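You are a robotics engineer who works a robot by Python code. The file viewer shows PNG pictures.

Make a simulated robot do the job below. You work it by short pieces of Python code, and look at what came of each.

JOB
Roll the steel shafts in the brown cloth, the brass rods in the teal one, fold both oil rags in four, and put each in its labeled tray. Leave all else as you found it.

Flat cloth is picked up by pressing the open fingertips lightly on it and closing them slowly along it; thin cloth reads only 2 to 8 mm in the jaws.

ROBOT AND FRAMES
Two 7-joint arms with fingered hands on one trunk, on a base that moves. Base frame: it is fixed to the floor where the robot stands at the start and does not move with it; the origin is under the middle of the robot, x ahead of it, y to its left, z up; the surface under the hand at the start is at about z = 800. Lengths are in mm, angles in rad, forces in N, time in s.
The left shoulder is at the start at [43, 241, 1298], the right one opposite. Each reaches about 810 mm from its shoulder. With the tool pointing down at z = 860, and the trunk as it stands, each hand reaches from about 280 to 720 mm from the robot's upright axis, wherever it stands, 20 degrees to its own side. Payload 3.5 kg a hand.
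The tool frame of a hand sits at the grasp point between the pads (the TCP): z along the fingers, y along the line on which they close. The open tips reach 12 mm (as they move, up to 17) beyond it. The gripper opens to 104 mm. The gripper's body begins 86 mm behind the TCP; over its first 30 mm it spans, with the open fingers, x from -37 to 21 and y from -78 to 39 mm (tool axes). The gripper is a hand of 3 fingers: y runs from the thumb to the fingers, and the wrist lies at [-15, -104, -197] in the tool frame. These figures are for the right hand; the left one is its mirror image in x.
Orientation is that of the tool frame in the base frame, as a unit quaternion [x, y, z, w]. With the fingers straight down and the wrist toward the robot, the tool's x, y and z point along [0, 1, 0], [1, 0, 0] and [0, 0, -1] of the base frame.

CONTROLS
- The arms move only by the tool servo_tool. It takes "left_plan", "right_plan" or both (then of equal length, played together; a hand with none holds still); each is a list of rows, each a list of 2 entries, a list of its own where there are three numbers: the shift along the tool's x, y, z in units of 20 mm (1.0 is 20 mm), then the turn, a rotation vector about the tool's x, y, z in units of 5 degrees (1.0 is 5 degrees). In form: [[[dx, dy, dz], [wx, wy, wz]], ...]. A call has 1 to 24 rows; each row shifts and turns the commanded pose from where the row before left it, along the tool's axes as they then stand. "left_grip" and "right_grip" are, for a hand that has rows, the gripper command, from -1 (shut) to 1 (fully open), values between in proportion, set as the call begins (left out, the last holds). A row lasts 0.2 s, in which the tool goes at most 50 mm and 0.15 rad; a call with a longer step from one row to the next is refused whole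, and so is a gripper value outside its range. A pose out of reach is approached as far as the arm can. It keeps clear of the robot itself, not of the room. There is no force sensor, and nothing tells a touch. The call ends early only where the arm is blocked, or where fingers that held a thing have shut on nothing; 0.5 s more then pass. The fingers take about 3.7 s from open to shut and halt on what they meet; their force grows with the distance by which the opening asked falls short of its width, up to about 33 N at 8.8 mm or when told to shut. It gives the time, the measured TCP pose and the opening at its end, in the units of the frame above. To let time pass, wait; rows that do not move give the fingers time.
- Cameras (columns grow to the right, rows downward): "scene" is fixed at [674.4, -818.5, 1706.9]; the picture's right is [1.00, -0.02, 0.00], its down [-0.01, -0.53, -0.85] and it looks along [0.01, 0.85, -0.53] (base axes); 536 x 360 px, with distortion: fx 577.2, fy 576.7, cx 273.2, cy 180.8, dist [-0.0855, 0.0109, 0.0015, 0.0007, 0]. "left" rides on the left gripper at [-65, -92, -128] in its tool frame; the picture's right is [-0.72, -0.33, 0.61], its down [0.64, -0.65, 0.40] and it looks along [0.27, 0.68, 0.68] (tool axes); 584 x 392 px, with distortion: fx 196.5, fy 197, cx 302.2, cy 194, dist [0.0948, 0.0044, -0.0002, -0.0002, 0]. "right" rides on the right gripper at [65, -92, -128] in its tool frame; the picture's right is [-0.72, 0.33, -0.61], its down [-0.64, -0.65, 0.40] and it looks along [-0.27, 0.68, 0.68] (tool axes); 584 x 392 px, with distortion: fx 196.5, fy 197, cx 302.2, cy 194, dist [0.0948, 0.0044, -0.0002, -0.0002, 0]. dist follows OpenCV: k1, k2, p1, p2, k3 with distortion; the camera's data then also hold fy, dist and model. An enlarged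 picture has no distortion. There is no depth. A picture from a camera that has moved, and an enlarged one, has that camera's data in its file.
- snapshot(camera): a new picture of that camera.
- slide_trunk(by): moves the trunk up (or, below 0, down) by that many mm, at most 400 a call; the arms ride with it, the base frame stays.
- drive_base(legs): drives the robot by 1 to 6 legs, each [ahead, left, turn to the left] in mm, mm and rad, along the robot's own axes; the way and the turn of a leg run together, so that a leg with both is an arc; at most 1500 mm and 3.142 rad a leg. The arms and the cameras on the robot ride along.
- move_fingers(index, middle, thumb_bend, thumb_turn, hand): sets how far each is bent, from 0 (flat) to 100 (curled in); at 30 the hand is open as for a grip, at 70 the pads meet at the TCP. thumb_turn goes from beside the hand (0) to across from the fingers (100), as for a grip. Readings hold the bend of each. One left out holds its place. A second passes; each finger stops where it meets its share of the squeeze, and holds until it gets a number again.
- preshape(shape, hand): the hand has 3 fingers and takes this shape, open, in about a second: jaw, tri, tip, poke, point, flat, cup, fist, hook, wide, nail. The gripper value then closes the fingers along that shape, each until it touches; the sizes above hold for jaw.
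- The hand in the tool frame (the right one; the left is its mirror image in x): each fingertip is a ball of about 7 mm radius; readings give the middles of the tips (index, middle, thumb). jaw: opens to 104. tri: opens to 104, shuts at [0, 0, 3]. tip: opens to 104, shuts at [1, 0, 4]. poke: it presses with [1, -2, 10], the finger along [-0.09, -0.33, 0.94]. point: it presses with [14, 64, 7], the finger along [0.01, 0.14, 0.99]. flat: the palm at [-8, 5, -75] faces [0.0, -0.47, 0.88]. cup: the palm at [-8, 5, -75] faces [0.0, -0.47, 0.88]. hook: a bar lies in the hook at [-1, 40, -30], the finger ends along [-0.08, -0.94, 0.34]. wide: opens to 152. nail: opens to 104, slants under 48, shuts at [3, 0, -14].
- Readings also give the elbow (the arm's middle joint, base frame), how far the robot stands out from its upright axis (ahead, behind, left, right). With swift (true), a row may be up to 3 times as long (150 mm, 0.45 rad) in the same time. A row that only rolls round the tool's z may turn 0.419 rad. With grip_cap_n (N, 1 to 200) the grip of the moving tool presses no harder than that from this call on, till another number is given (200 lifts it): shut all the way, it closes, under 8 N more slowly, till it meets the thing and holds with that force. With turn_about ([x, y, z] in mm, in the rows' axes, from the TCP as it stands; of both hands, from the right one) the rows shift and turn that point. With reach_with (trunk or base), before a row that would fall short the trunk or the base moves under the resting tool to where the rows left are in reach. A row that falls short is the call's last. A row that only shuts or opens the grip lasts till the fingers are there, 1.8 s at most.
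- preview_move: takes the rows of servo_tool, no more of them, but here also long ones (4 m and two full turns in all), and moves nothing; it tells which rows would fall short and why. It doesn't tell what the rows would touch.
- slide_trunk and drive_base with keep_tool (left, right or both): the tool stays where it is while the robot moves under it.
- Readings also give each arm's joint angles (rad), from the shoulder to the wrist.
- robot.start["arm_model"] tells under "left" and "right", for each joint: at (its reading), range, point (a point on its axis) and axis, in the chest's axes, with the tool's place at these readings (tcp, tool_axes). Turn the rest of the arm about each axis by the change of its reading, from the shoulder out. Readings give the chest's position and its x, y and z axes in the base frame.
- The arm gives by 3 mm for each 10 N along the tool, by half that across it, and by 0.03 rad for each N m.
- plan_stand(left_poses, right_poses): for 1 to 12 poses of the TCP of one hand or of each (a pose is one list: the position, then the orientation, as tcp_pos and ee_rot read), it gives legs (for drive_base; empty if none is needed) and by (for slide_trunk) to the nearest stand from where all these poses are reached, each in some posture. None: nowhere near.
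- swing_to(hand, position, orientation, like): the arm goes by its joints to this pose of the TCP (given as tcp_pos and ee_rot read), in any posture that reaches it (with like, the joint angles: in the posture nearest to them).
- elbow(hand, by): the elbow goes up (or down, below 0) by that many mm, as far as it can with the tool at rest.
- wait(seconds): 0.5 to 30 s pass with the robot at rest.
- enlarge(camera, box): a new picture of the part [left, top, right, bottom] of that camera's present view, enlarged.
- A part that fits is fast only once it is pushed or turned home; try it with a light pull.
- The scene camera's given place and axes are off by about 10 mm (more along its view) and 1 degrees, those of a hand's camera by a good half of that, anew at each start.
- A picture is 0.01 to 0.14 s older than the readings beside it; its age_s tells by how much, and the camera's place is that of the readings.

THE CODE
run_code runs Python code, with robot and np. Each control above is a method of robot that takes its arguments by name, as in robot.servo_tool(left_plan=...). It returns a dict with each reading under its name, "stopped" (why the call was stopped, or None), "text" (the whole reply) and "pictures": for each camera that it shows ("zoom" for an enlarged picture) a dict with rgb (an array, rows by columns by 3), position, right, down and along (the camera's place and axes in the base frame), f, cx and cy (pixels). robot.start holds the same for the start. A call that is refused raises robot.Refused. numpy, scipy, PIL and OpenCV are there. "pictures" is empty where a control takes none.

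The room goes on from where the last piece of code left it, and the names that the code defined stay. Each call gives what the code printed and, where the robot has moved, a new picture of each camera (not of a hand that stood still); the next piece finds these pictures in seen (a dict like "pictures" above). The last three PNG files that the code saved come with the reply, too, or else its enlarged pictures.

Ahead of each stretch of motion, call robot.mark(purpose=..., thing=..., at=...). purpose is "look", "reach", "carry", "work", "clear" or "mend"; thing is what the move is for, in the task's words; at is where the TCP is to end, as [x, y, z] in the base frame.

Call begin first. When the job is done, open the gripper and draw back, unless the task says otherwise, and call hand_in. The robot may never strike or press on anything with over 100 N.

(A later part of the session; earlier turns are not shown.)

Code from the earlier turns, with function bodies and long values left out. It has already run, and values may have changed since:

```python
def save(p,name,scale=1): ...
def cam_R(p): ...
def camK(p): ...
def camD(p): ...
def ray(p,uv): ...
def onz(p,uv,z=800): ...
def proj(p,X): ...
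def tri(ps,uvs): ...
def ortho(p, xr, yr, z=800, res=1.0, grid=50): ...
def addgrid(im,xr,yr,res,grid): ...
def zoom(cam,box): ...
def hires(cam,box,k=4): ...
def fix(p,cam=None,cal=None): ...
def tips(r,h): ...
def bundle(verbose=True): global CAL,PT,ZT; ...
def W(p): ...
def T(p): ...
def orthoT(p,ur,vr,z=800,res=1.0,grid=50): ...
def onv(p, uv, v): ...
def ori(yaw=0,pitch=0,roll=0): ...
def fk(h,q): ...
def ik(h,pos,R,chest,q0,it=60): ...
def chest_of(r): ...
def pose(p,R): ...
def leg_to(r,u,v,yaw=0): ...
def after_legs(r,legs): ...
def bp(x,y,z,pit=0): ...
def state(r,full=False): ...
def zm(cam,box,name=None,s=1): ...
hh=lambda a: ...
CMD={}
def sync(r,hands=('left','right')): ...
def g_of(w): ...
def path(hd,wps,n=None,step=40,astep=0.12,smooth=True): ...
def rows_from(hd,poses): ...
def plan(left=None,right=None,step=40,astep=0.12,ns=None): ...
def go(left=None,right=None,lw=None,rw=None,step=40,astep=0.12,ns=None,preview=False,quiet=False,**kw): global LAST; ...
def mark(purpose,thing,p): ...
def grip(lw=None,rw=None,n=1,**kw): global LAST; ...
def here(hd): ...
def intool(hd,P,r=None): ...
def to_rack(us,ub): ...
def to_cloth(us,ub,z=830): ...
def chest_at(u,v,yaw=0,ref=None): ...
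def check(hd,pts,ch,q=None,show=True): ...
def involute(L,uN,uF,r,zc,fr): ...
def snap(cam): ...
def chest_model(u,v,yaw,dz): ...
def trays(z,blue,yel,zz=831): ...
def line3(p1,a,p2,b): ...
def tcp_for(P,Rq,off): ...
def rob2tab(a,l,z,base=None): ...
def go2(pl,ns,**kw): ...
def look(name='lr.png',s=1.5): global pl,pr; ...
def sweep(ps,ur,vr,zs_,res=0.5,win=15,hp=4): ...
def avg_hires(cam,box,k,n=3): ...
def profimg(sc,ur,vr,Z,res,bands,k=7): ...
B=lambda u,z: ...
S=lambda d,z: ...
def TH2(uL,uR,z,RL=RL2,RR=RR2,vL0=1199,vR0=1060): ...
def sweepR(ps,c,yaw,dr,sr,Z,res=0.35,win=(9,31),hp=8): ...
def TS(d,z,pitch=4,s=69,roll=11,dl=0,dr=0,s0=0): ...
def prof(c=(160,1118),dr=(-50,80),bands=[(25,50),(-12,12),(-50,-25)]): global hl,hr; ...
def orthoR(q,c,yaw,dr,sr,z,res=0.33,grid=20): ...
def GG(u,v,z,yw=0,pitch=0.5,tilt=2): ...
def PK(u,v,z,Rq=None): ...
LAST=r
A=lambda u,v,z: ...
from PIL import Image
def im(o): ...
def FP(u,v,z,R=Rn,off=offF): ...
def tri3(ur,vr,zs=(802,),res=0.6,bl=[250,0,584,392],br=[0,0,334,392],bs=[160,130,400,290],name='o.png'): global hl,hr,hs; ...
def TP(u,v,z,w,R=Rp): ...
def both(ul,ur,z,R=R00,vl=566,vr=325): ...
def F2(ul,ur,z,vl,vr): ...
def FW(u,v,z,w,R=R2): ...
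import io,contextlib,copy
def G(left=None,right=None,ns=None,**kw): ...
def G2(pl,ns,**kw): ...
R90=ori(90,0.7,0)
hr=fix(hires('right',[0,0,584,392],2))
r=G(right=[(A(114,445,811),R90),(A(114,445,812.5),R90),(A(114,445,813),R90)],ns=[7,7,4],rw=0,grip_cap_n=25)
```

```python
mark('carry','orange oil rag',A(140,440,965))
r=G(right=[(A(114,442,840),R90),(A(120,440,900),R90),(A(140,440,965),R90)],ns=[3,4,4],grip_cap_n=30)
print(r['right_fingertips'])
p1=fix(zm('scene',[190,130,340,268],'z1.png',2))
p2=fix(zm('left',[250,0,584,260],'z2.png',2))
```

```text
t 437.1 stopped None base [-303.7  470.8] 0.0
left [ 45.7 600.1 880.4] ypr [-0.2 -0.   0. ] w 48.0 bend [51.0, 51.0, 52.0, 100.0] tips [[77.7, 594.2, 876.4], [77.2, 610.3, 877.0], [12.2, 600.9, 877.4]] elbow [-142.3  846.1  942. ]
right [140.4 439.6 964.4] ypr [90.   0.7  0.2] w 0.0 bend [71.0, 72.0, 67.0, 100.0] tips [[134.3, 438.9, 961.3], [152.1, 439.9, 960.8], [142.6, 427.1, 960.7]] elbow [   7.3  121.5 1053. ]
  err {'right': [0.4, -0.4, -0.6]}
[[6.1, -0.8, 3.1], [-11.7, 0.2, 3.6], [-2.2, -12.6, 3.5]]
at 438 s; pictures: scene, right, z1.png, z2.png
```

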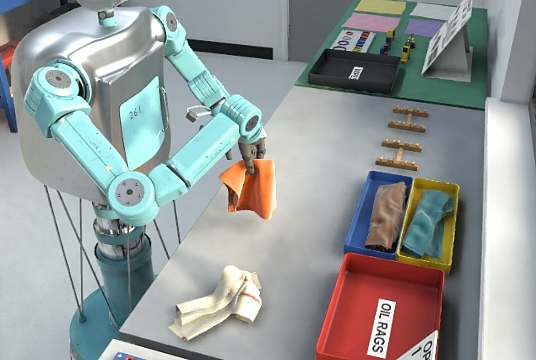

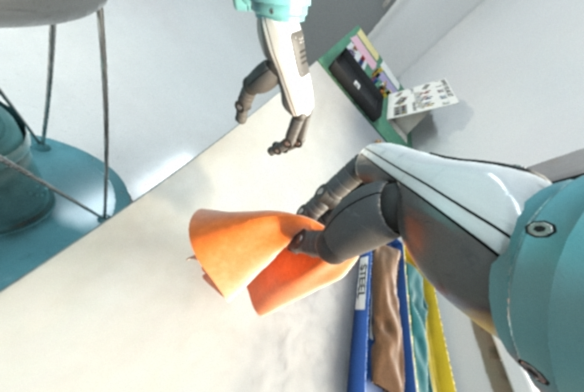

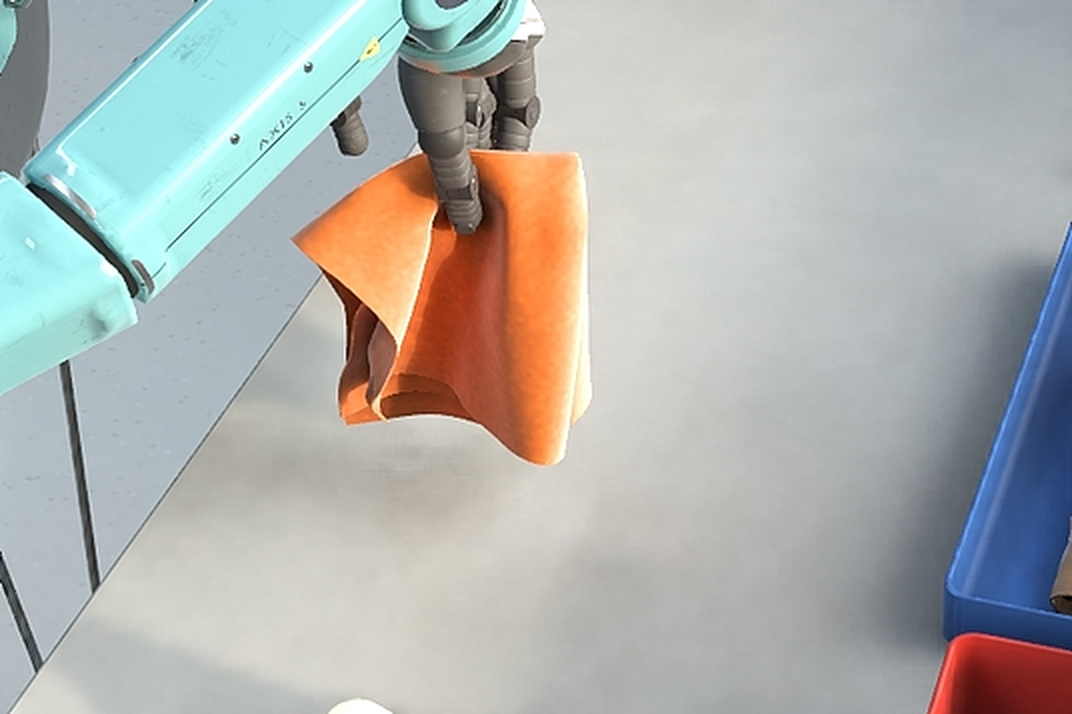

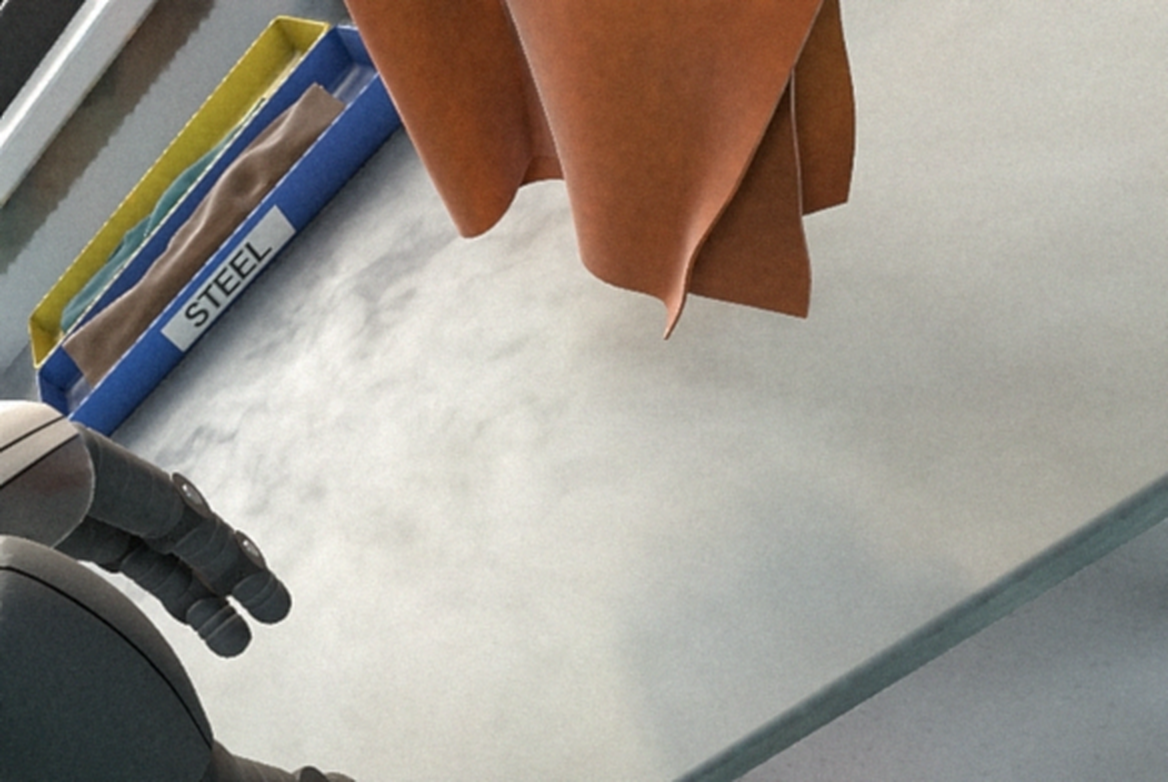

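```python
for a,b in [((555,463),(472,237)),((590,408),(585,268)),((343,423),(808,318)),((385,419),(848,203))]:
    X=tri([p1,p2],[a,b]); print(a,b,np.round(T(X[0])),np.round(X[1],1))
def trypath(hd,pts,u,v,yaw,dz):
    print('base',u,v,yaw,dz); return check(hd,pts,chest_model(u,v,yaw,dz))
pts=[(A(500,70,1000),ori(90,-10,0)),(A(500,70,915),ori(90,-20,0)),(A(500,160,875),ori(90,-20,0)),(A(500,245,828),ori(90,-20,0))]
for b in [(-205,400,0,-100),(-205,330,25,-100),(-205,300,35,-100),(-205,300,35,-200),(-205,260,45,-100)]:
    trypath('right',pts,*b)
```

```text
(555, 463) (472, 237) [192. 447. 824.] [16.9 16.9]
(590, 408) (585, 268) [177. 451. 822.] [21.4 21.4]
(343, 423) (808, 318) [ 74. 429. 821.] [1. 1.]
(385, 419) (848, 203) [ 94. 410. 837.] [9. 9.]
base -205 400 0 -100
right [500.0, 70.0, 1000.0] err 84.8 5.7 [1.73, 0.27, -0.91, 0.08, 1.29, -1.68, -1.75] elbow [148.0, 66.0, 1194.0]
right [500.0, 70.0, 915.0] err 80.9 5.3 [1.59, 0.21, -0.96, 0.08, 1.18, -1.52, -1.74] elbow [151.0, 84.0, 1156.0]
right [500.0, 160.0, 875.0] err 77.2 4.4 [1.52, 0.07, -1.0, 0.08, 1.23, -1.42, -1.62] elbow [154.0, 125.0, 1134.0]
right [500.0, 245.0, 828.0] err 90.3 3.6 [1.44, -0.06, -1.12, 0.08, 1.33, -1.3, -1.52] elbow [151.0, 163.0, 1111.0]
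base -205 330 25 -100
right [500.0, 70.0, 1000.0] err 0.1 0.0 [1.51, 0.85, -0.73, 0.5, 1.37, -1.76, -1.52] elbow [239.0, 35.0, 1177.0]
right [500.0, 70.0, 915.0] err 0.1 0.0 [1.33, 0.83, -0.78, 0.59, 1.31, -1.6, -1.47] elbow [235.0, 40.0, 1135.0]
right [500.0, 160.0, 875.0] err 0.1 0.0 [1.27, 0.68, -0.8, 0.64, 1.28, -1.5, -1.32] elbow [240.0, 80.0, 1111.0]
right [500.0, 245.0, 828.0] err 0.4 0.1 [1.37, 0.36, -0.85, 0.2, 1.23, -1.32, -1.42] elbow [246.0, 178.0, 1120.0]
base -205 300 35 -100
right [500.0, 70.0, 1000.0] err 0.0 0.0 [1.14, 1.18, -0.49, 0.9, 1.52, -1.75, -1.31] elbow [243.0, -14.0, 1149.0]
right [500.0, 70.0, 915.0] err 0.0 0.0 [0.98, 1.13, -0.56, 0.95, 1.43, -1.59, -1.29] elbow [240.0, -8.0, 1121.0]
right [500.0, 160.0, 875.0] err 0.0 0.0 [1.0, 0.96, -0.62, 0.98, 1.34, -1.5, -1.14] elbow [251.0, 35.0, 1094.0]
right [500.0, 245.0, 828.0] err 0.0 0.0 [1.07, 0.74, -0.7, 0.83, 1.23, -1.4, -1.09] elbow [261.0, 100.0, 1074.0]
base -205 300 35 -200
right [500.0, 70.0, 1000.0] err 0.1 0.0 [1.55, 1.23, -0.64, 0.92, 1.53, -1.96, -1.22] elbow [262.0, -6.0, 1092.0]
right [500.0, 70.0, 915.0] err 0.0 0.0 [1.27, 1.28, -0.69, 1.1, 1.54, -1.76, -1.18] elbow [251.0, -21.0, 1065.0]
right [500.0, 160.0, 875.0] err 0.0 0.0 [1.24, 1.14, -0.73, 1.2, 1.49, -1.65, -0.99] elbow [267.0, 12.0, 1040.0]
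right [500.0, 245.0, 828.0] err 0.0 0.0 [1.24, 0.95, -0.8, 1.17, 1.39, -1.55, -0.88] elbow [282.0, 63.0, 1014.0]
base -205 260 45 -100
right [500.0, 70.0, 1000.0] err 0.0 0.0 [0.49, 1.61, -0.36, 1.12, 2.05, -1.44, -1.27] elbow [242.0, -60.0, 1207.0]
right [500.0, 70.0, 915.0] err 0.0 0.0 [0.48, 1.46, -0.4, 1.16, 1.77, -1.36, -1.19] elbow [250.0, -47.0, 1163.0]
right [500.0, 160.0, 875.0] err 0.0 0.0 [0.67, 1.19, -0.43, 1.18, 1.47, -1.41, -1.02] elbow [266.0, 1.0, 1105.0]
right [500.0, 245.0, 828.0] err 0.0 0.0 [0.84, 0.95, -0.54, 1.05, 1.28, -1.38, -0.96] elbow [277.0, 68.0, 1069.0]
at 438 s; pictures: none, as the robot has not moved
```

```python
S_=[(555,463),(590,408),(343,423),(385,419),(400,343),(292,240),(580,153)]
L_=[(472,237),(585,268),(668,338),(808,318),(848,203),(545,182)]
for a in S_:
    for b in L_:
        X=tri([p1,p2],[a,b])
        if X[1][0]<7: print(a,b,np.round(T(X[0])),np.round(X[1],1))
p3=fix(zm('right',[160,170,380,330],'z3.png',2))
```

```text
(555, 463) (585, 268) [176. 439. 807.] [6.5 6.5]
(555, 463) (545, 182) [191. 424. 830.] [5. 5.]
(590, 408) (472, 237) [194. 459. 837.] [1.4 1.4]
(343, 423) (808, 318) [ 74. 429. 821.] [1. 1.]
(343, 423) (848, 203) [ 83. 408. 838.] [1. 1.]
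(400, 343) (668, 338) [ 86. 465. 846.] [4.5 4.5]
(292, 240) (808, 318) [ 29. 472. 893.] [2.4 2.4]
(292, 240) (848, 203) [ 35. 459. 903.] [2.4 2.4]
at 441 s; pictures: z3.png
```

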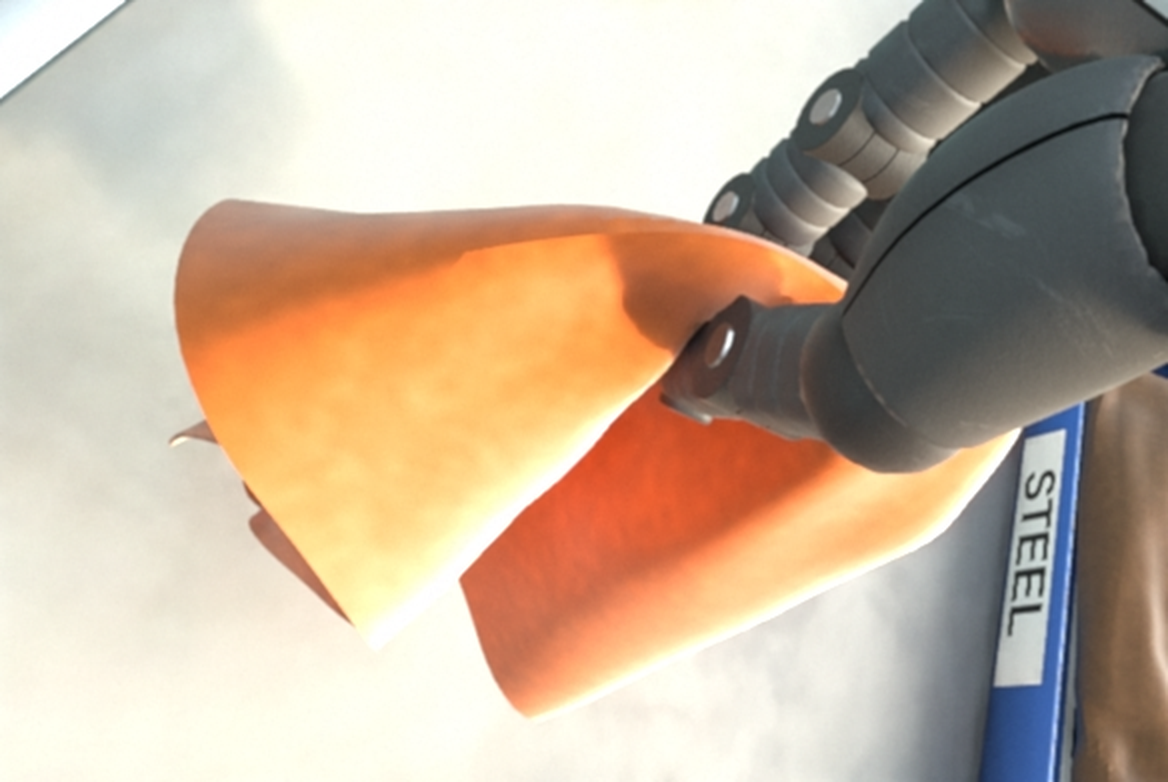

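```python
for a,b in [((555,463),(527,717)),((400,343),(378,650)),((292,240),(180,290)),((292,240),(225,203)),((580,153),(1020,430)),((343,423),(250,520)),((385,419),(330,600))]:
    X=tri([p1,p3],[a,b]); print(a,b,np.round(T(X[0])),np.round(X[1],1))
for a,b in [((472,237),(527,717)),((668,338),(170,442)),((808,318),(250,490)),((848,203),(250,520))]:
    X=tri([p2,p3],[a,b]); print(a,b,np.round(T(X[0])),np.round(X[1],1))
```

```text
(555, 463) (527, 717) [194. 396. 845.] [2.2 2.2]
(400, 343) (378, 650) [128. 375. 917.] [0.9 0.9]
(292, 240) (180, 290) [ 70. 391. 952.] [0.9 0.9]
(292, 240) (225, 203) [ 64. 408. 941.] [3. 3.]
(580, 153) (1020, 430) [192. 441. 989.] [4. 4.]
(343, 423) (250, 520) [101. 390. 859.] [10.3 10.3]
(385, 419) (330, 600) [123. 383. 870.] [8.2 8.2]
(472, 237) (527, 717) [234. 426. 792.] [23.6 23.6]
(668, 338) (170, 442) [103. 430. 800.] [18.9 18.9]
(808, 318) (250, 490) [107. 414. 788.] [9.9 9.9]
(848, 203) (250, 520) [106. 399. 822.] [9.7 9.7]
at 441 s; pictures: none, as the robot has not moved
```

```python
pts=[(A(140,440,965),R90),(A(330,270,1015),ori(90,-5,0)),(A(508,100,1010),ori(90,-12,0)),(A(508,100,950),ori(90,-15,0)),(A(508,175,888),ori(90,0,0)),(A(508,258,828),ori(90,25,0))]
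trypath('right',pts,-215,300,35,-100)
mark('carry','orange oil rag',A(508,258,828))
r=robot.drive_base(legs=[leg_to(LAST,-215,300,35)],keep_tool='right'); LAST=r; state(r); print(r['text'][:200]); sync(r)
```

```text
base -215 300 35 -100
right [140.0, 440.0, 965.0] err 0.0 0.0 [0.91, 0.73, -0.85, 2.4, 1.0, -1.44, 0.37] elbow [231.0, 92.0, 1040.0]
right [330.0, 270.0, 1015.0] err 0.0 0.0 [0.86, 1.3, -0.51, 1.96, 1.7, -1.36, -0.42] elbow [208.0, -48.0, 1142.0]
right [508.0, 100.0, 1010.0] err 0.0 0.0 [1.32, 1.07, -0.59, 0.8, 1.41, -1.78, -1.3] elbow [252.0, 20.0, 1159.0]
right [508.0, 100.0, 950.0] err 0.2 0.0 [1.17, 1.06, -0.6, 0.82, 1.42, -1.65, -1.32] elbow [247.0, 19.0, 1135.0]
right [508.0, 175.0, 888.0] err 0.0 0.0 [1.03, 0.94, -0.5, 0.73, 1.59, -1.47, -1.41] elbow [245.0, 42.0, 1097.0]
right [508.0, 258.0, 828.0] err 17.9 0.6 [1.1, 0.68, -0.35, 0.16, 1.81, -1.46, -1.89] elbow [238.0, 85.0, 1055.0]
t 447.3 stopped None base [-214.9  308.4] 35.9
left [ -4.8 610.  880.4] ypr [35.1 -0.   0. ] w 48.0 bend [51.0, 51.0, 52.0, 100.0] tips [[24.7, 623.7, 876.4], [15.0, 636.5, 877.0], [-32.5, 591.2, 877.4]] elbow [-300.9  701.   942. ]
right [139.  444.7 963.7] ypr [90.8  0.7  0.1] w 0.0 bend [71.0, 72.0, 67.0, 100.0] tips [[132.9, 443.8, 960.6], [150.7, 445.1, 960.1], [141.4, 432.1, 960.0]] elbow [ 231.7   99.  1036. ]
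t: 447.3
left_tcp_pos: [560.7, 595.1, 880.4]
left_ee_rot: [0.6, 0.8, 0.0, 0.0]
left_gripper_width: 48.0
left_shape: jaw
left_bend: [51.0, 51.0, 52.0, 100.0]
left_fingertips: [[-5.8, 32.0, 4.0], [10.3,
at 447 s; pictures: scene, right, left
```

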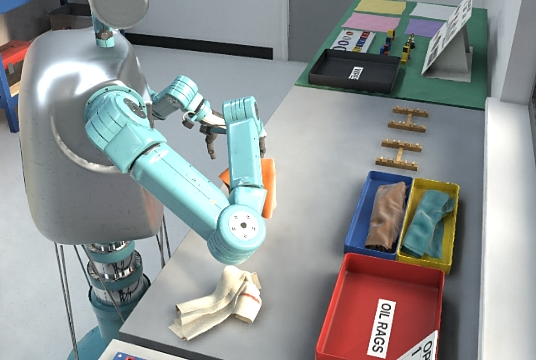

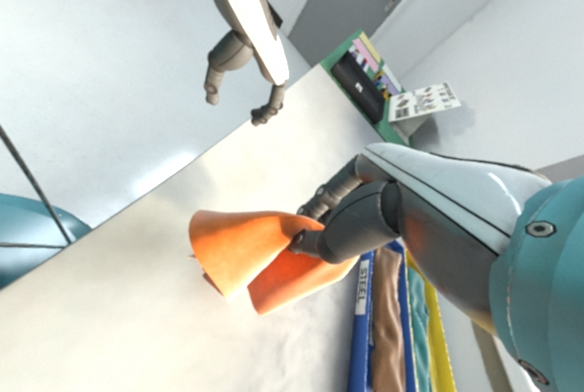

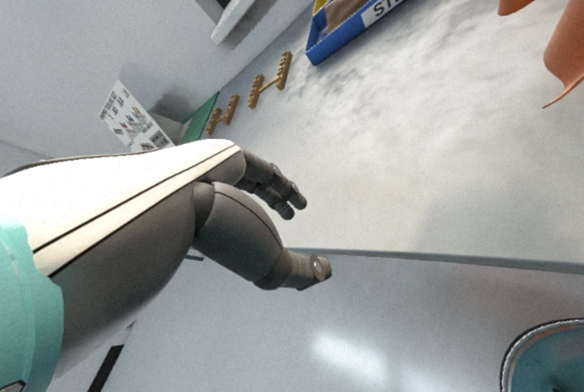

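```python
for yaw,pit,rol,u in [(90,15,0,503),(90,25,8,505),(90,25,-8,505),(90,20,6,503),(84,20,5,503)]:
    print(yaw,pit,rol,u); trypath('right',[(A(u,175,888),ori(yaw,0,rol)),(A(u,258,828),ori(yaw,pit,rol))],-214.9,308.4,35.9,-100)
```

```text
90 15 0 503
base -214.9 308.4 35.9 -100
right [503.0, 175.0, 888.0] err 0.0 0.0 [0.98, 1.02, -0.57, 0.8, 1.71, -1.43, -1.4] elbow [241.0, 34.0, 1101.0]
right [503.0, 258.0, 828.0] err 0.1 0.0 [1.01, 0.77, -0.51, 0.44, 1.83, -1.35, -1.68] elbow [250.0, 100.0, 1071.0]
90 25 8 505
base -214.9 308.4 35.9 -100
right [505.0, 175.0, 888.0] err 1.9 0.3 [1.33, 0.81, -0.7, 0.2, 1.58, -1.6, -1.62] elbow [273.0, 110.0, 1137.0]
right [505.0, 258.0, 828.0] err 41.2 1.0 [0.96, 0.74, -0.22, 0.41, 1.74, -1.57, -1.68] elbow [262.0, 126.0, 1093.0]
90 25 -8 505
base -214.9 308.4 35.9 -100
right [505.0, 175.0, 888.0] err 0.2 0.0 [0.8, 1.13, -0.53, 1.04, 1.77, -1.24, -1.37] elbow [222.0, -1.0, 1100.0]
right [505.0, 258.0, 828.0] err 0.0 0.0 [0.78, 0.84, -0.4, 0.64, 2.07, -1.22, -1.8] elbow [225.0, 62.0, 1045.0]
90 20 6 503
base -214.9 308.4 35.9 -100
right [503.0, 175.0, 888.0] err 0.1 0.0 [1.17, 0.91, -0.63, 0.49, 1.64, -1.56, -1.49] elbow [260.0, 75.0, 1116.0]
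right [503.0, 258.0, 828.0] err 25.1 0.8 [1.0, 0.72, -0.24, 0.38, 1.65, -1.52, -1.68] elbow [265.0, 133.0, 1099.0]
84 20 5 503
base -214.9 308.4 35.9 -100
right [503.0, 175.0, 888.0] err 0.1 0.0 [1.02, 0.99, -0.57, 0.72, 1.69, -1.45, -1.31] elbow [246.0, 43.0, 1103.0]
right [503.0, 258.0, 828.0] err 1.8 0.2 [1.09, 0.72, -0.49, 0.2, 1.88, -1.4, -1.75] elbow [258.0, 120.0, 1082.0]
at 447 s; pictures: none, as the robot has not moved
```

```python
r=G(right=[(A(210,380,1005),R90),(A(400,200,1015),ori(90,-5,0)),(A(490,115,1005),ori(90,-10,0)),(A(503,105,945),ori(90,-14,0))],ns=[3,7,4,3])
p1=fix(zm('scene',[300,190,480,360],'z1.png',2))
```

```text
t 455.0 stopped None base [-214.9  308.4] 35.9
left [ -4.5 609.8 880.4] ypr [35.1 -0.   0. ] w 48.0 bend [51.0, 51.0, 52.0, 100.0] tips [[25.0, 623.5, 876.4], [15.3, 636.3, 877.0], [-32.2, 591.0, 877.4]] elbow [-300.9  701.   942. ]
right [502.1 104.  944.3] ypr [ 89.6 -14.    0.1] w 0.0 bend [71.0, 72.0, 67.0, 100.0] tips [[496.0, 102.5, 941.5], [513.8, 103.2, 940.7], [504.2, 90.9, 943.9]] elbow [ 241.5   11.4 1127. ]
  err {'right': [-0.9, -1.0, -0.7]}
at 455 s; pictures: scene, right, z1.png
```

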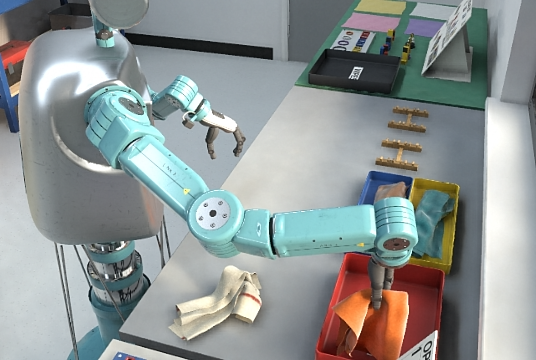

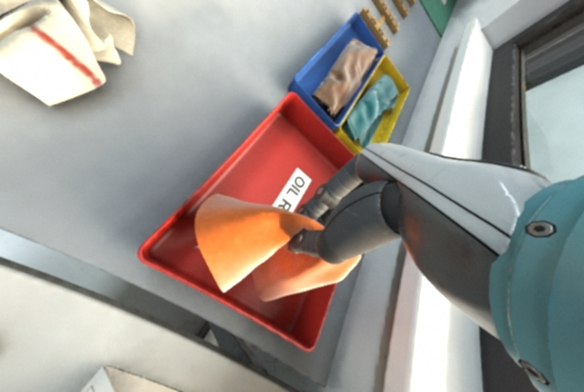

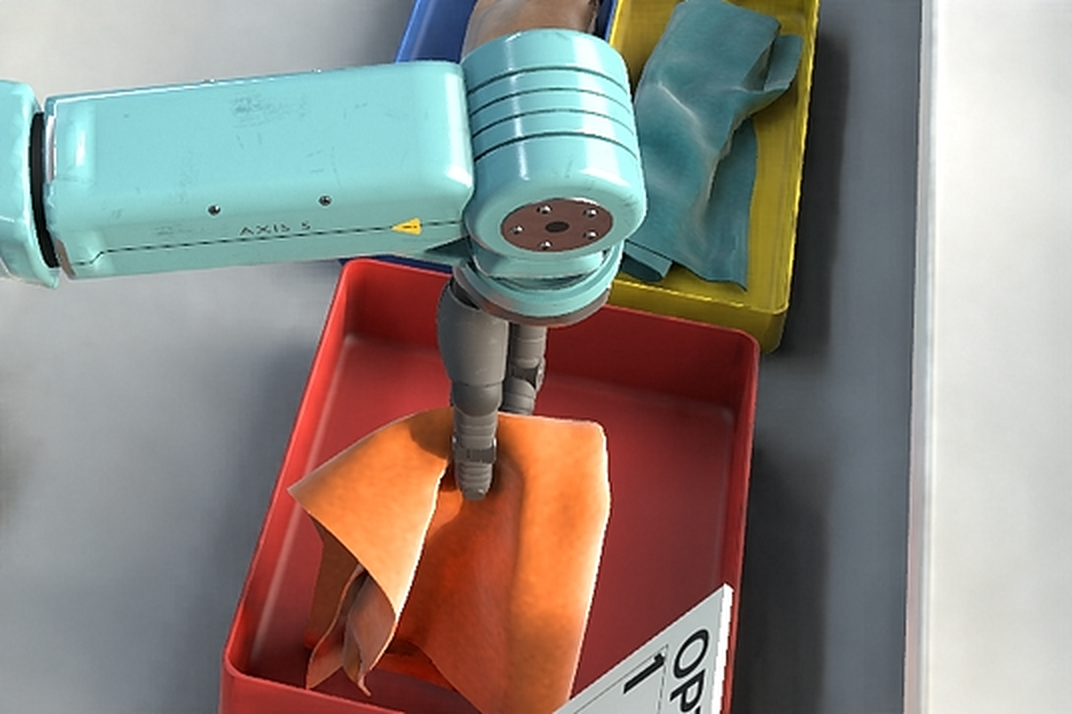

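```python
r=G(right=[(A(503,135,918),ori(90,-12,0)),(A(503,178,888),ori(90,-3,-1)),(A(503,222,855),ori(90,8,-2)),(A(503,256,829),ori(90,18,-3))],ns=[3,3,3,4])
p1=fix(zm('scene',[300,210,470,360],'z1.png',2))
p3=fix(zm('right',[130,130,400,392],'z3.png',2))
```

```text
t 462.3 stopped None base [-214.9  308.4] 35.9
left [ -4.7 609.7 880.4] ypr [35.1 -0.   0. ] w 48.0 bend [51.0, 51.0, 52.0, 100.0] tips [[24.8, 623.4, 876.4], [15.1, 636.2, 877.0], [-32.4, 591.0, 877.4]] elbow [-300.9  701.   942. ]
right [502.6 256.4 829.5] ypr [90.  18.2 -3.1] w 0.0 bend [71.0, 72.0, 67.0, 100.0] tips [[496.7, 256.7, 826.0], [514.5, 257.5, 826.7], [505.0, 245.5, 822.3]] elbow [ 235.6   78.1 1049. ]
  err {'right': [-0.4, 0.4, 0.5]}
at 462 s; pictures: scene, right, z1.png, z3.png
```

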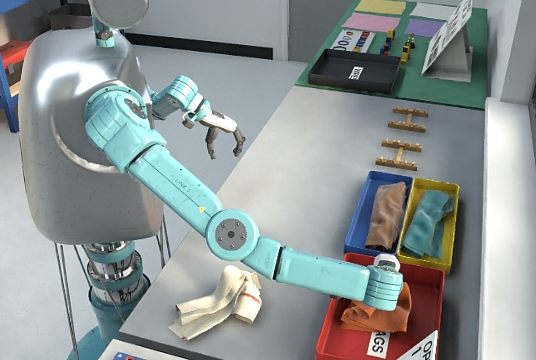

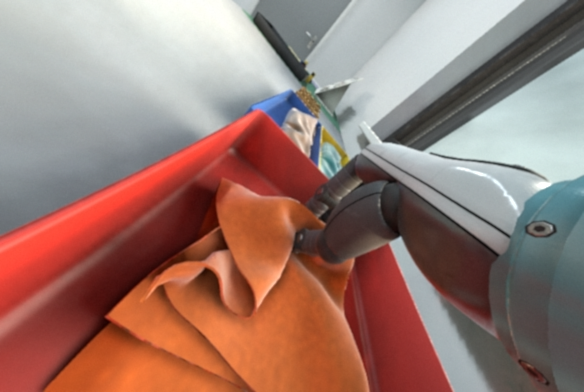

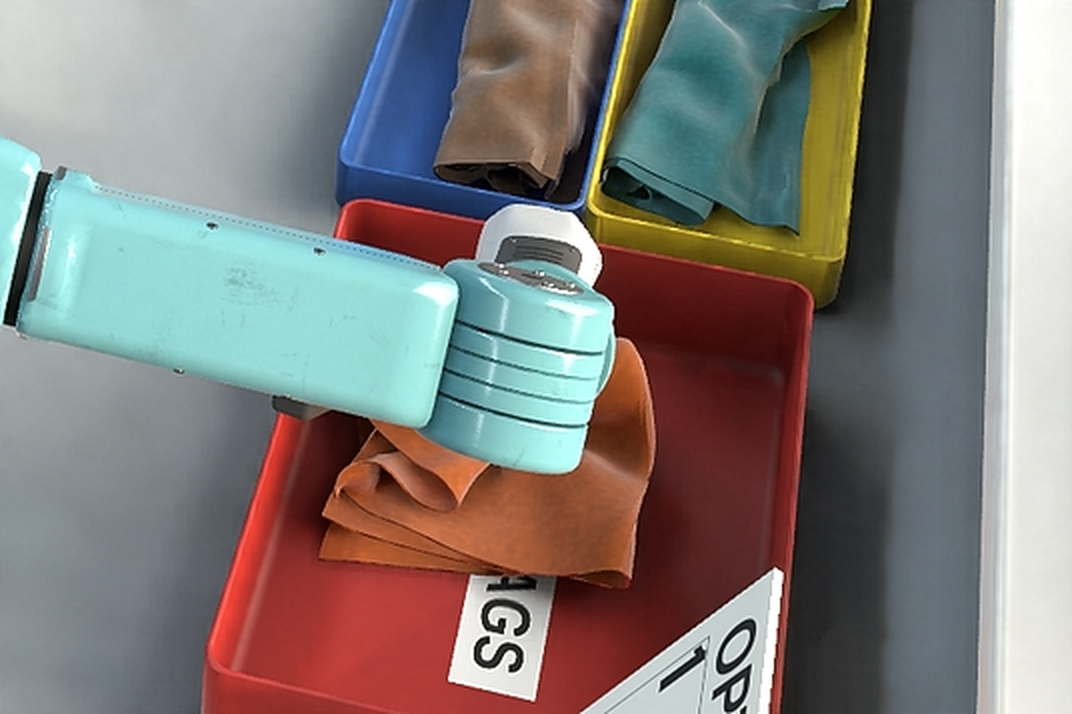

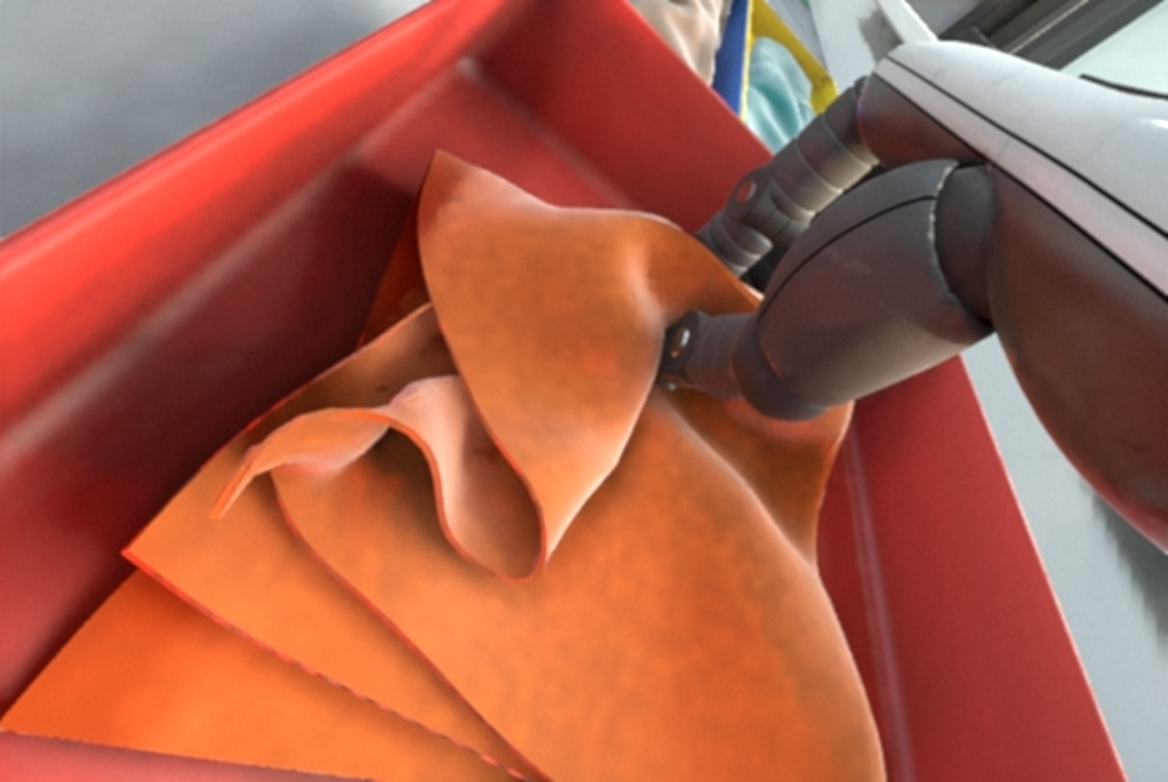

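```python
mark('clear','orange oil rag',A(470,250,930))
r=G(right=[(A(503,257,834),ori(90,18,-3)),(A(503,258,842),ori(90,14,-3)),(A(495,258,890),ori(88,6,-2)),(A(470,262,935),ori(80,0,0))],ns=[4,2,3,3],rw=36)
p1=fix(zm('scene',[300,210,470,360],'z1.png',2))
p3=fix(zm('right',[130,130,400,392],'z3.png',2))
```

```text
t 465.1 stopped None base [-214.9  308.4] 35.9
left [ -4.7 609.9 880.3] ypr [35.3 -0.   0. ] w 48.0 bend [51.0, 51.0, 52.0, 100.0] tips [[24.7, 623.7, 876.3], [14.9, 636.5, 876.9], [-32.4, 591.1, 877.3]] elbow [-300.9  701.   942. ]
right [469.2 261.  935.2] ypr [79.9  0.  -0.1] w 37.2 bend [56.0, 56.0, 56.0, 100.0] tips [[467.7, 286.4, 932.0], [484.5, 284.4, 931.1], [463.9, 235.0, 931.3]] elbow [ 229.2   13.6 1088. ]
  err {'right': [-0.8, -1.0, 0.2]}
at 465 s; pictures: scene, right, z1.png, z3.png
```

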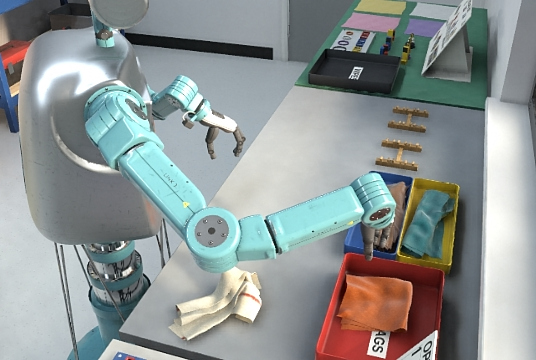

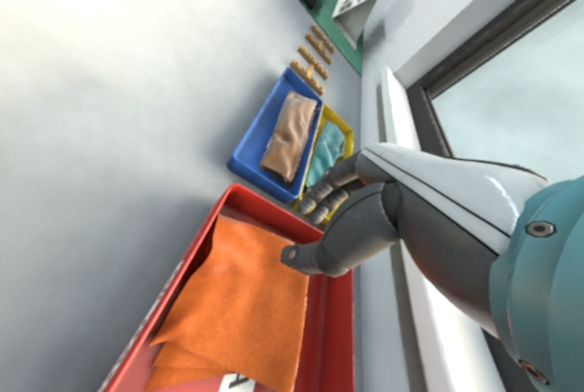

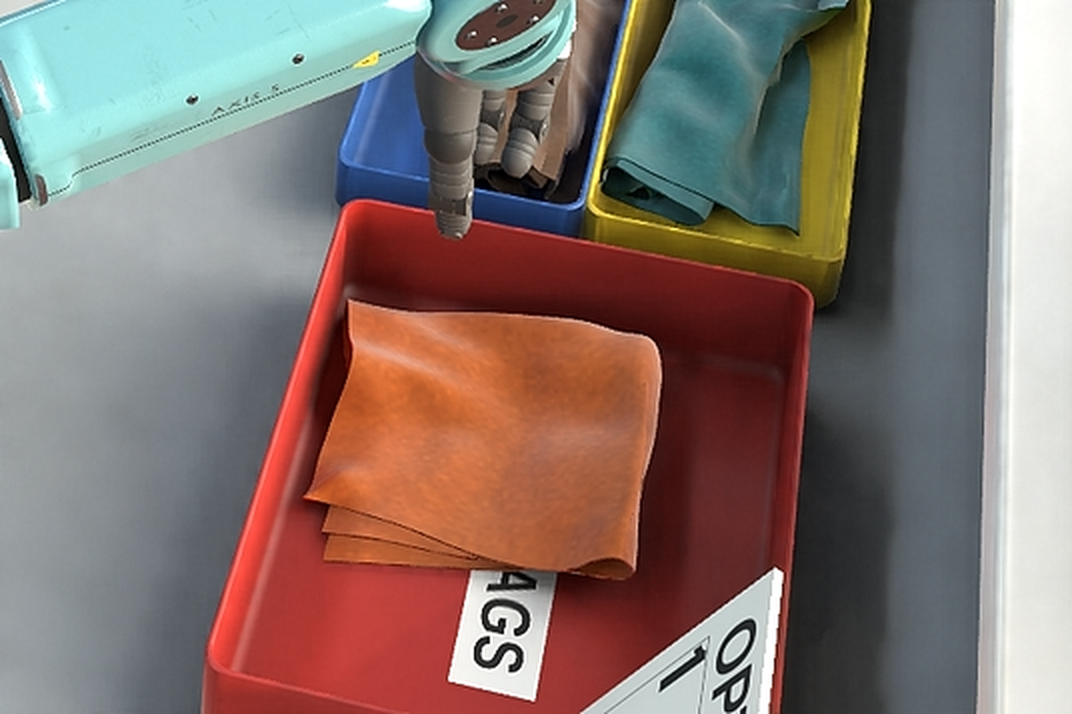

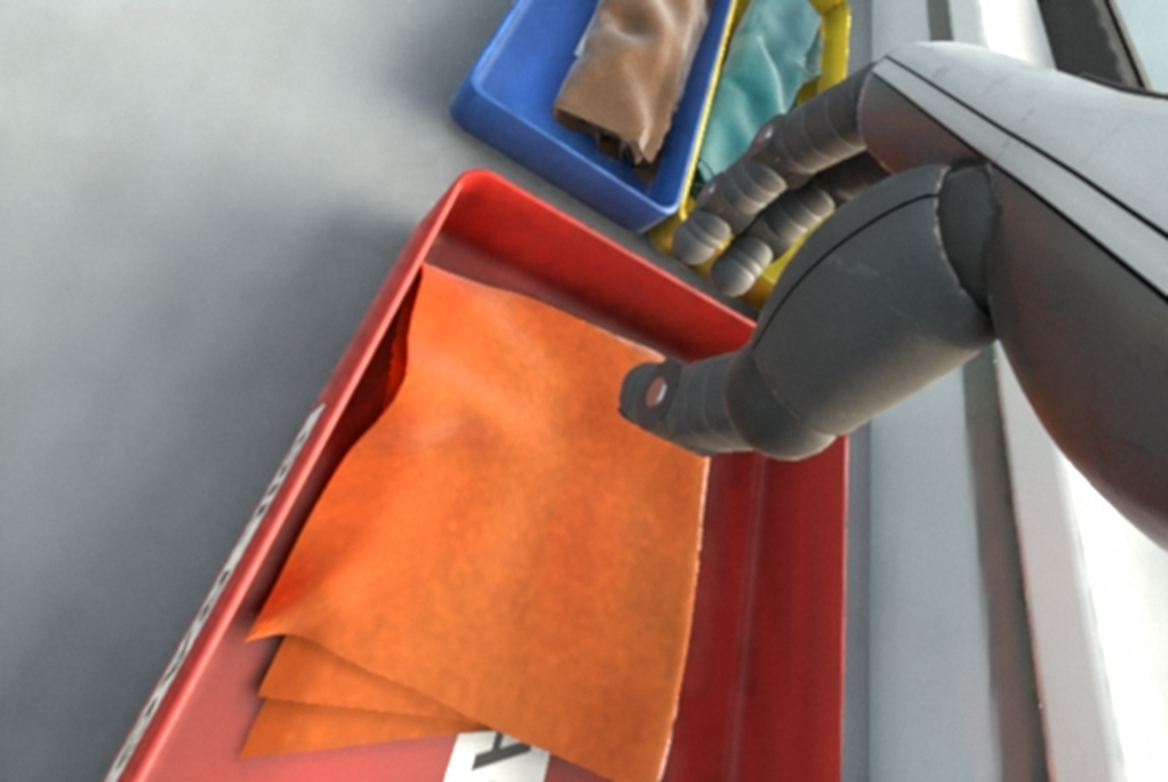

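```python
for a,b in [((304,497),(247,639)),((322,531),(258,696)),((323,560),(243,756)),((349,300),(423,264)),((634,577),(660,782))]:
    X=tri([p1,p3],[a,b]); print(a,b,np.round(T(X[0])),np.round(X[1],1))
p1=fix(zm('scene',[320,290,400,345],'z1.png',2))
p2=fix(zm('scene',[155,255,285,345],'z2.png',2))
```

```text
(304, 497) (247, 639) [421. 167. 813.] [1.2 1.2]
(322, 531) (258, 696) [432. 155. 807.] [1.1 1.1]
(323, 560) (243, 756) [436. 142. 804.] [1.4 1.4]
(349, 300) (423, 264) [414. 293. 818.] [0.4 0.4]
(634, 577) (660, 782) [567. 154. 826.] [2. 2.]
at 465 s; pictures: z1.png, z2.png
```

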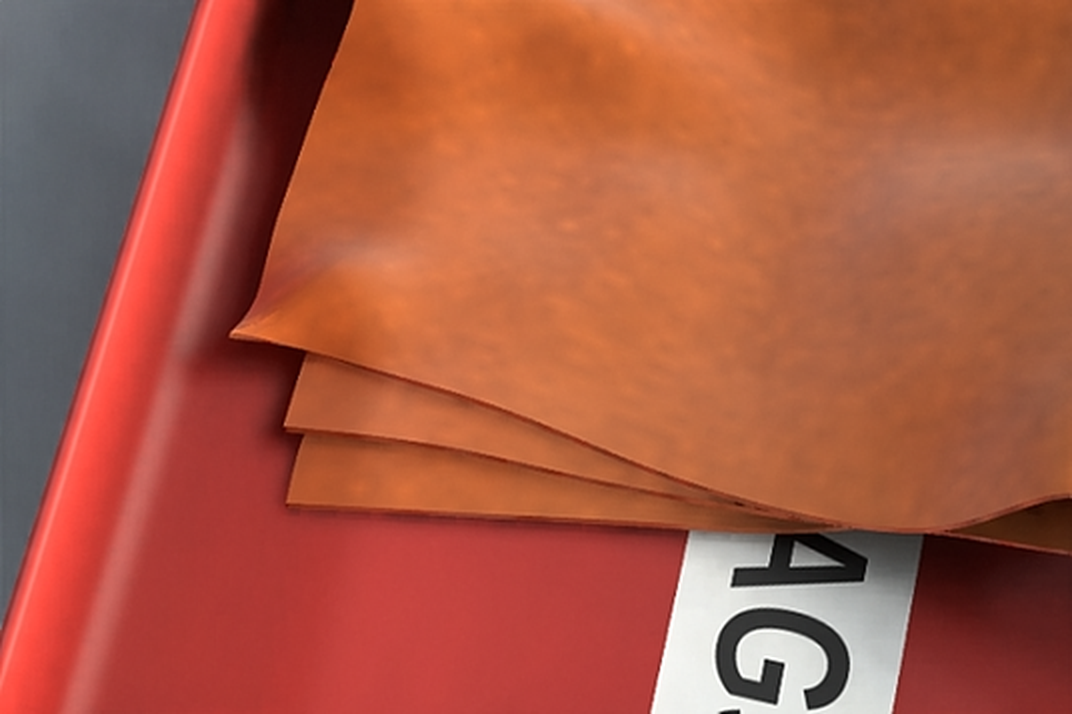

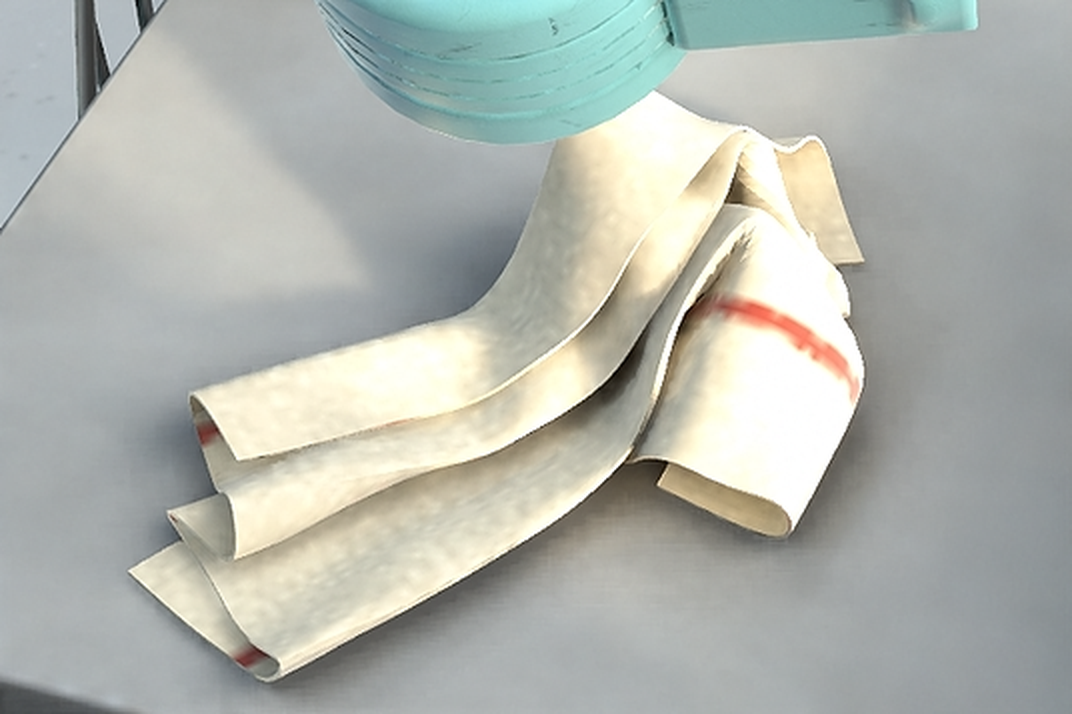

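```python
mark('reach','cream oil rag',A(170,0,945))
P=rob2tab(460,-185,945); print(P)
r=G(right=[(P,ori(35.9+15,0,0))],ns=[8],rw=40)
r=robot.drive_base(legs=[leg_to(LAST,-290,180,0)]); LAST=r; state(r); sync(r)
look()
p2=fix(zm('scene',[155,255,285,345],'z2.png',2))
```

```text
[266.1 428.3 945. ]
t 467.2 stopped None base [-214.9  308.4] 35.9
left [ -4.5 609.8 880.5] ypr [35.1 -0.   0. ] w 48.0 bend [51.0, 51.0, 52.0, 100.0] tips [[25.0, 623.5, 876.5], [15.3, 636.3, 877.1], [-32.2, 591.0, 877.5]] elbow [-299.6  700.4  941. ]
right [266.1 427.7 946.1] ypr [50.6  0.4  0.1] w 40.2 bend [55.0, 55.0, 55.0, 100.0] tips [[278.5, 452.7, 942.2], [292.0, 442.0, 943.2], [248.4, 406.3, 942.5]] elbow [ 223.    81.2 1028. ]
  err {'right': [-0.0, -0.6, 1.1]}
t 469.4 stopped None base [-286.2  172.9] -0.3
left [ 61.6 298.4 880.3] ypr [-0.9 -0.   0. ] w 48.0 bend [51.0, 51.0, 52.0, 100.0] tips [[93.5, 292.1, 876.3], [93.1, 308.2, 876.9], [28.1, 299.6, 877.3]] elbow [-123.2  546.2  941. ]
right [172.9  -8.4 945.9] ypr [14.6  0.2  0.1] w 40.2 bend [55.0, 55.0, 55.0, 100.0] tips [[197.5, 4.6, 941.9], [202.2, -12.0, 942.9], [145.9, -15.3, 942.4]] elbow [ -66.2 -263.  1028. ]
at 469 s; pictures: scene, right, left, lr.png, z2.png
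```

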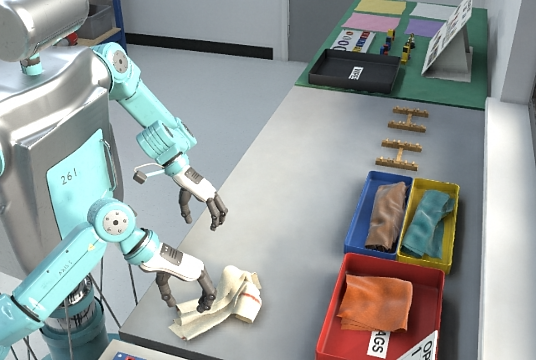

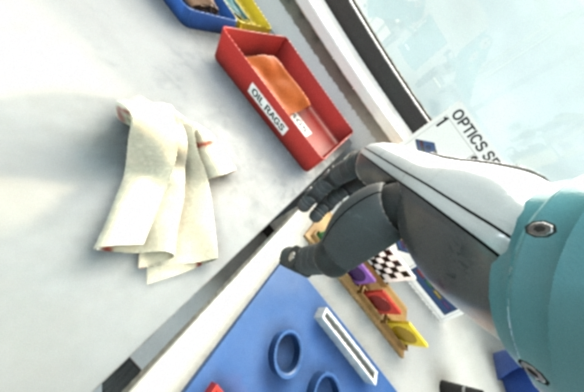

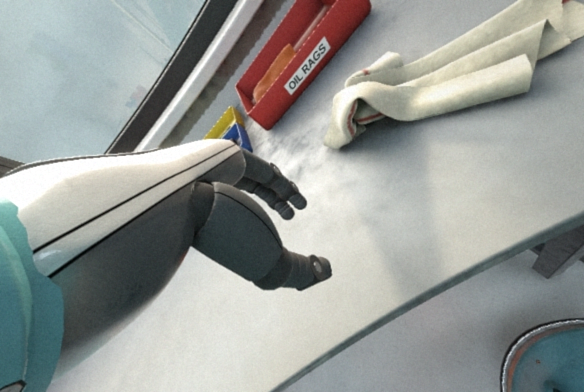

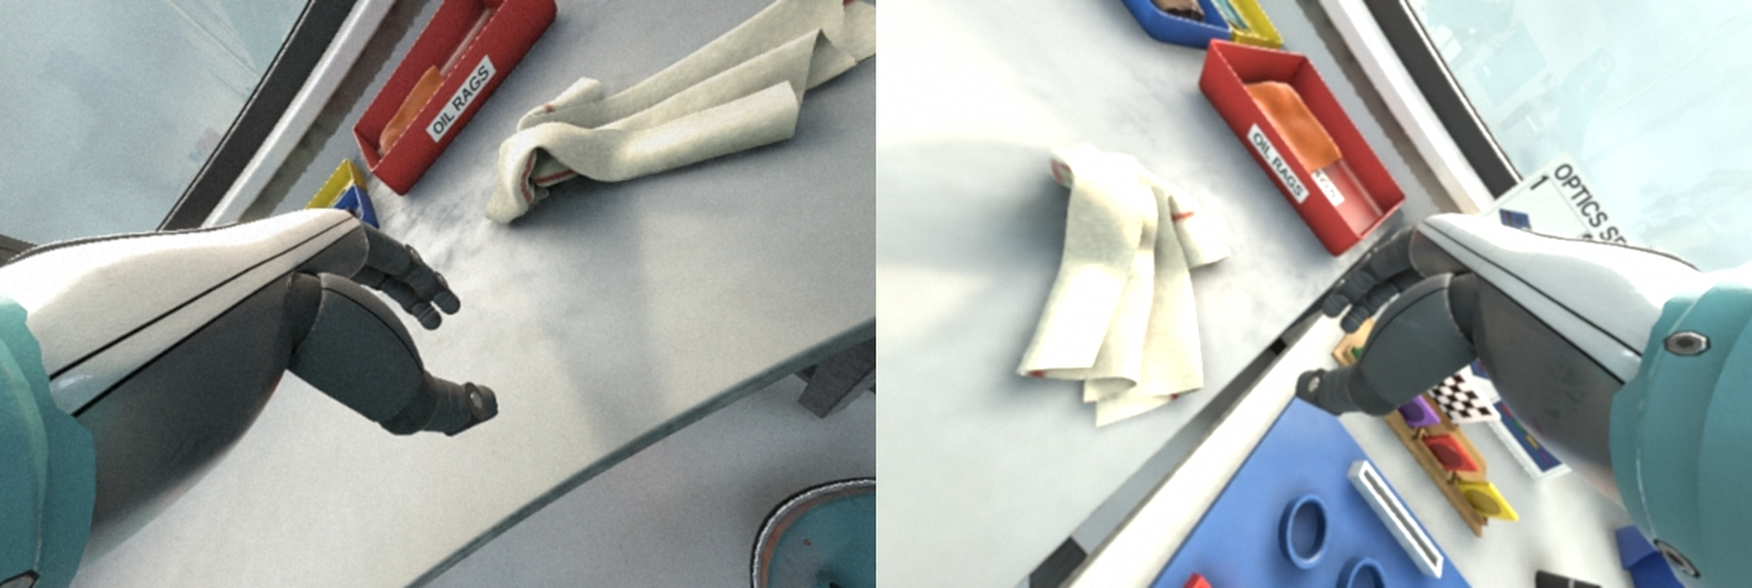

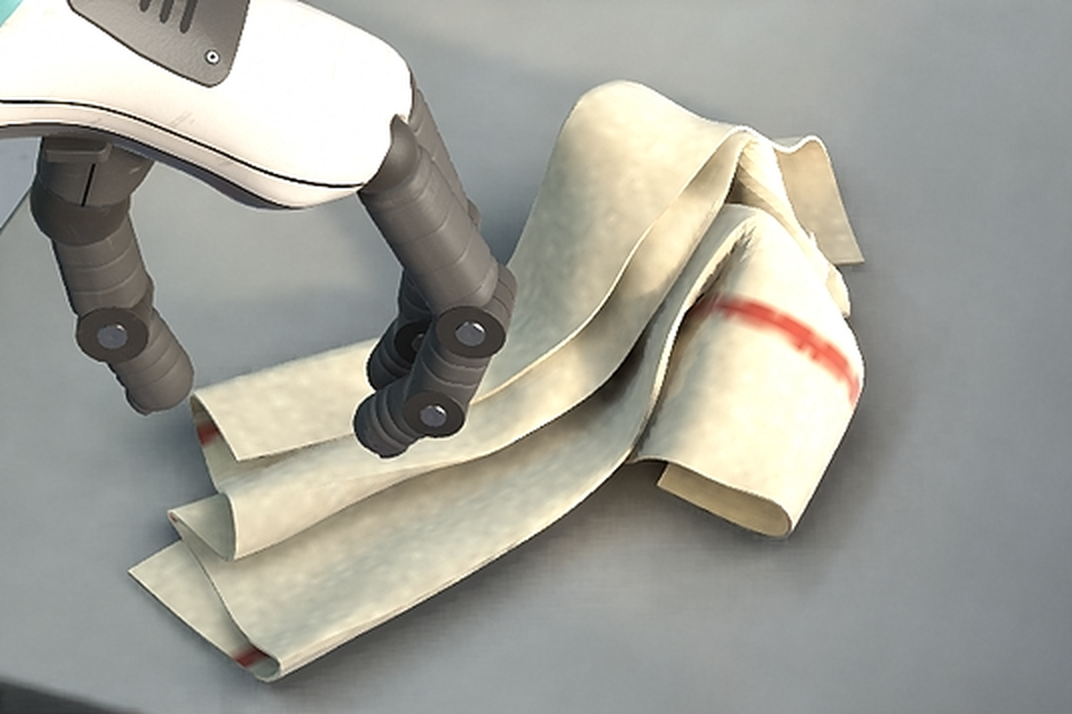

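```python
pa=fix(zm('right',[80,195,240,302],'z1.png',2))
pb=fix(zm('left',[440,0,584,110],'z2.png',2))
pc=fix(zm('left',[300,30,460,160],'z3.png',2))
```

```text
at 469 s; pictures: z1.png, z2.png, z3.png
```

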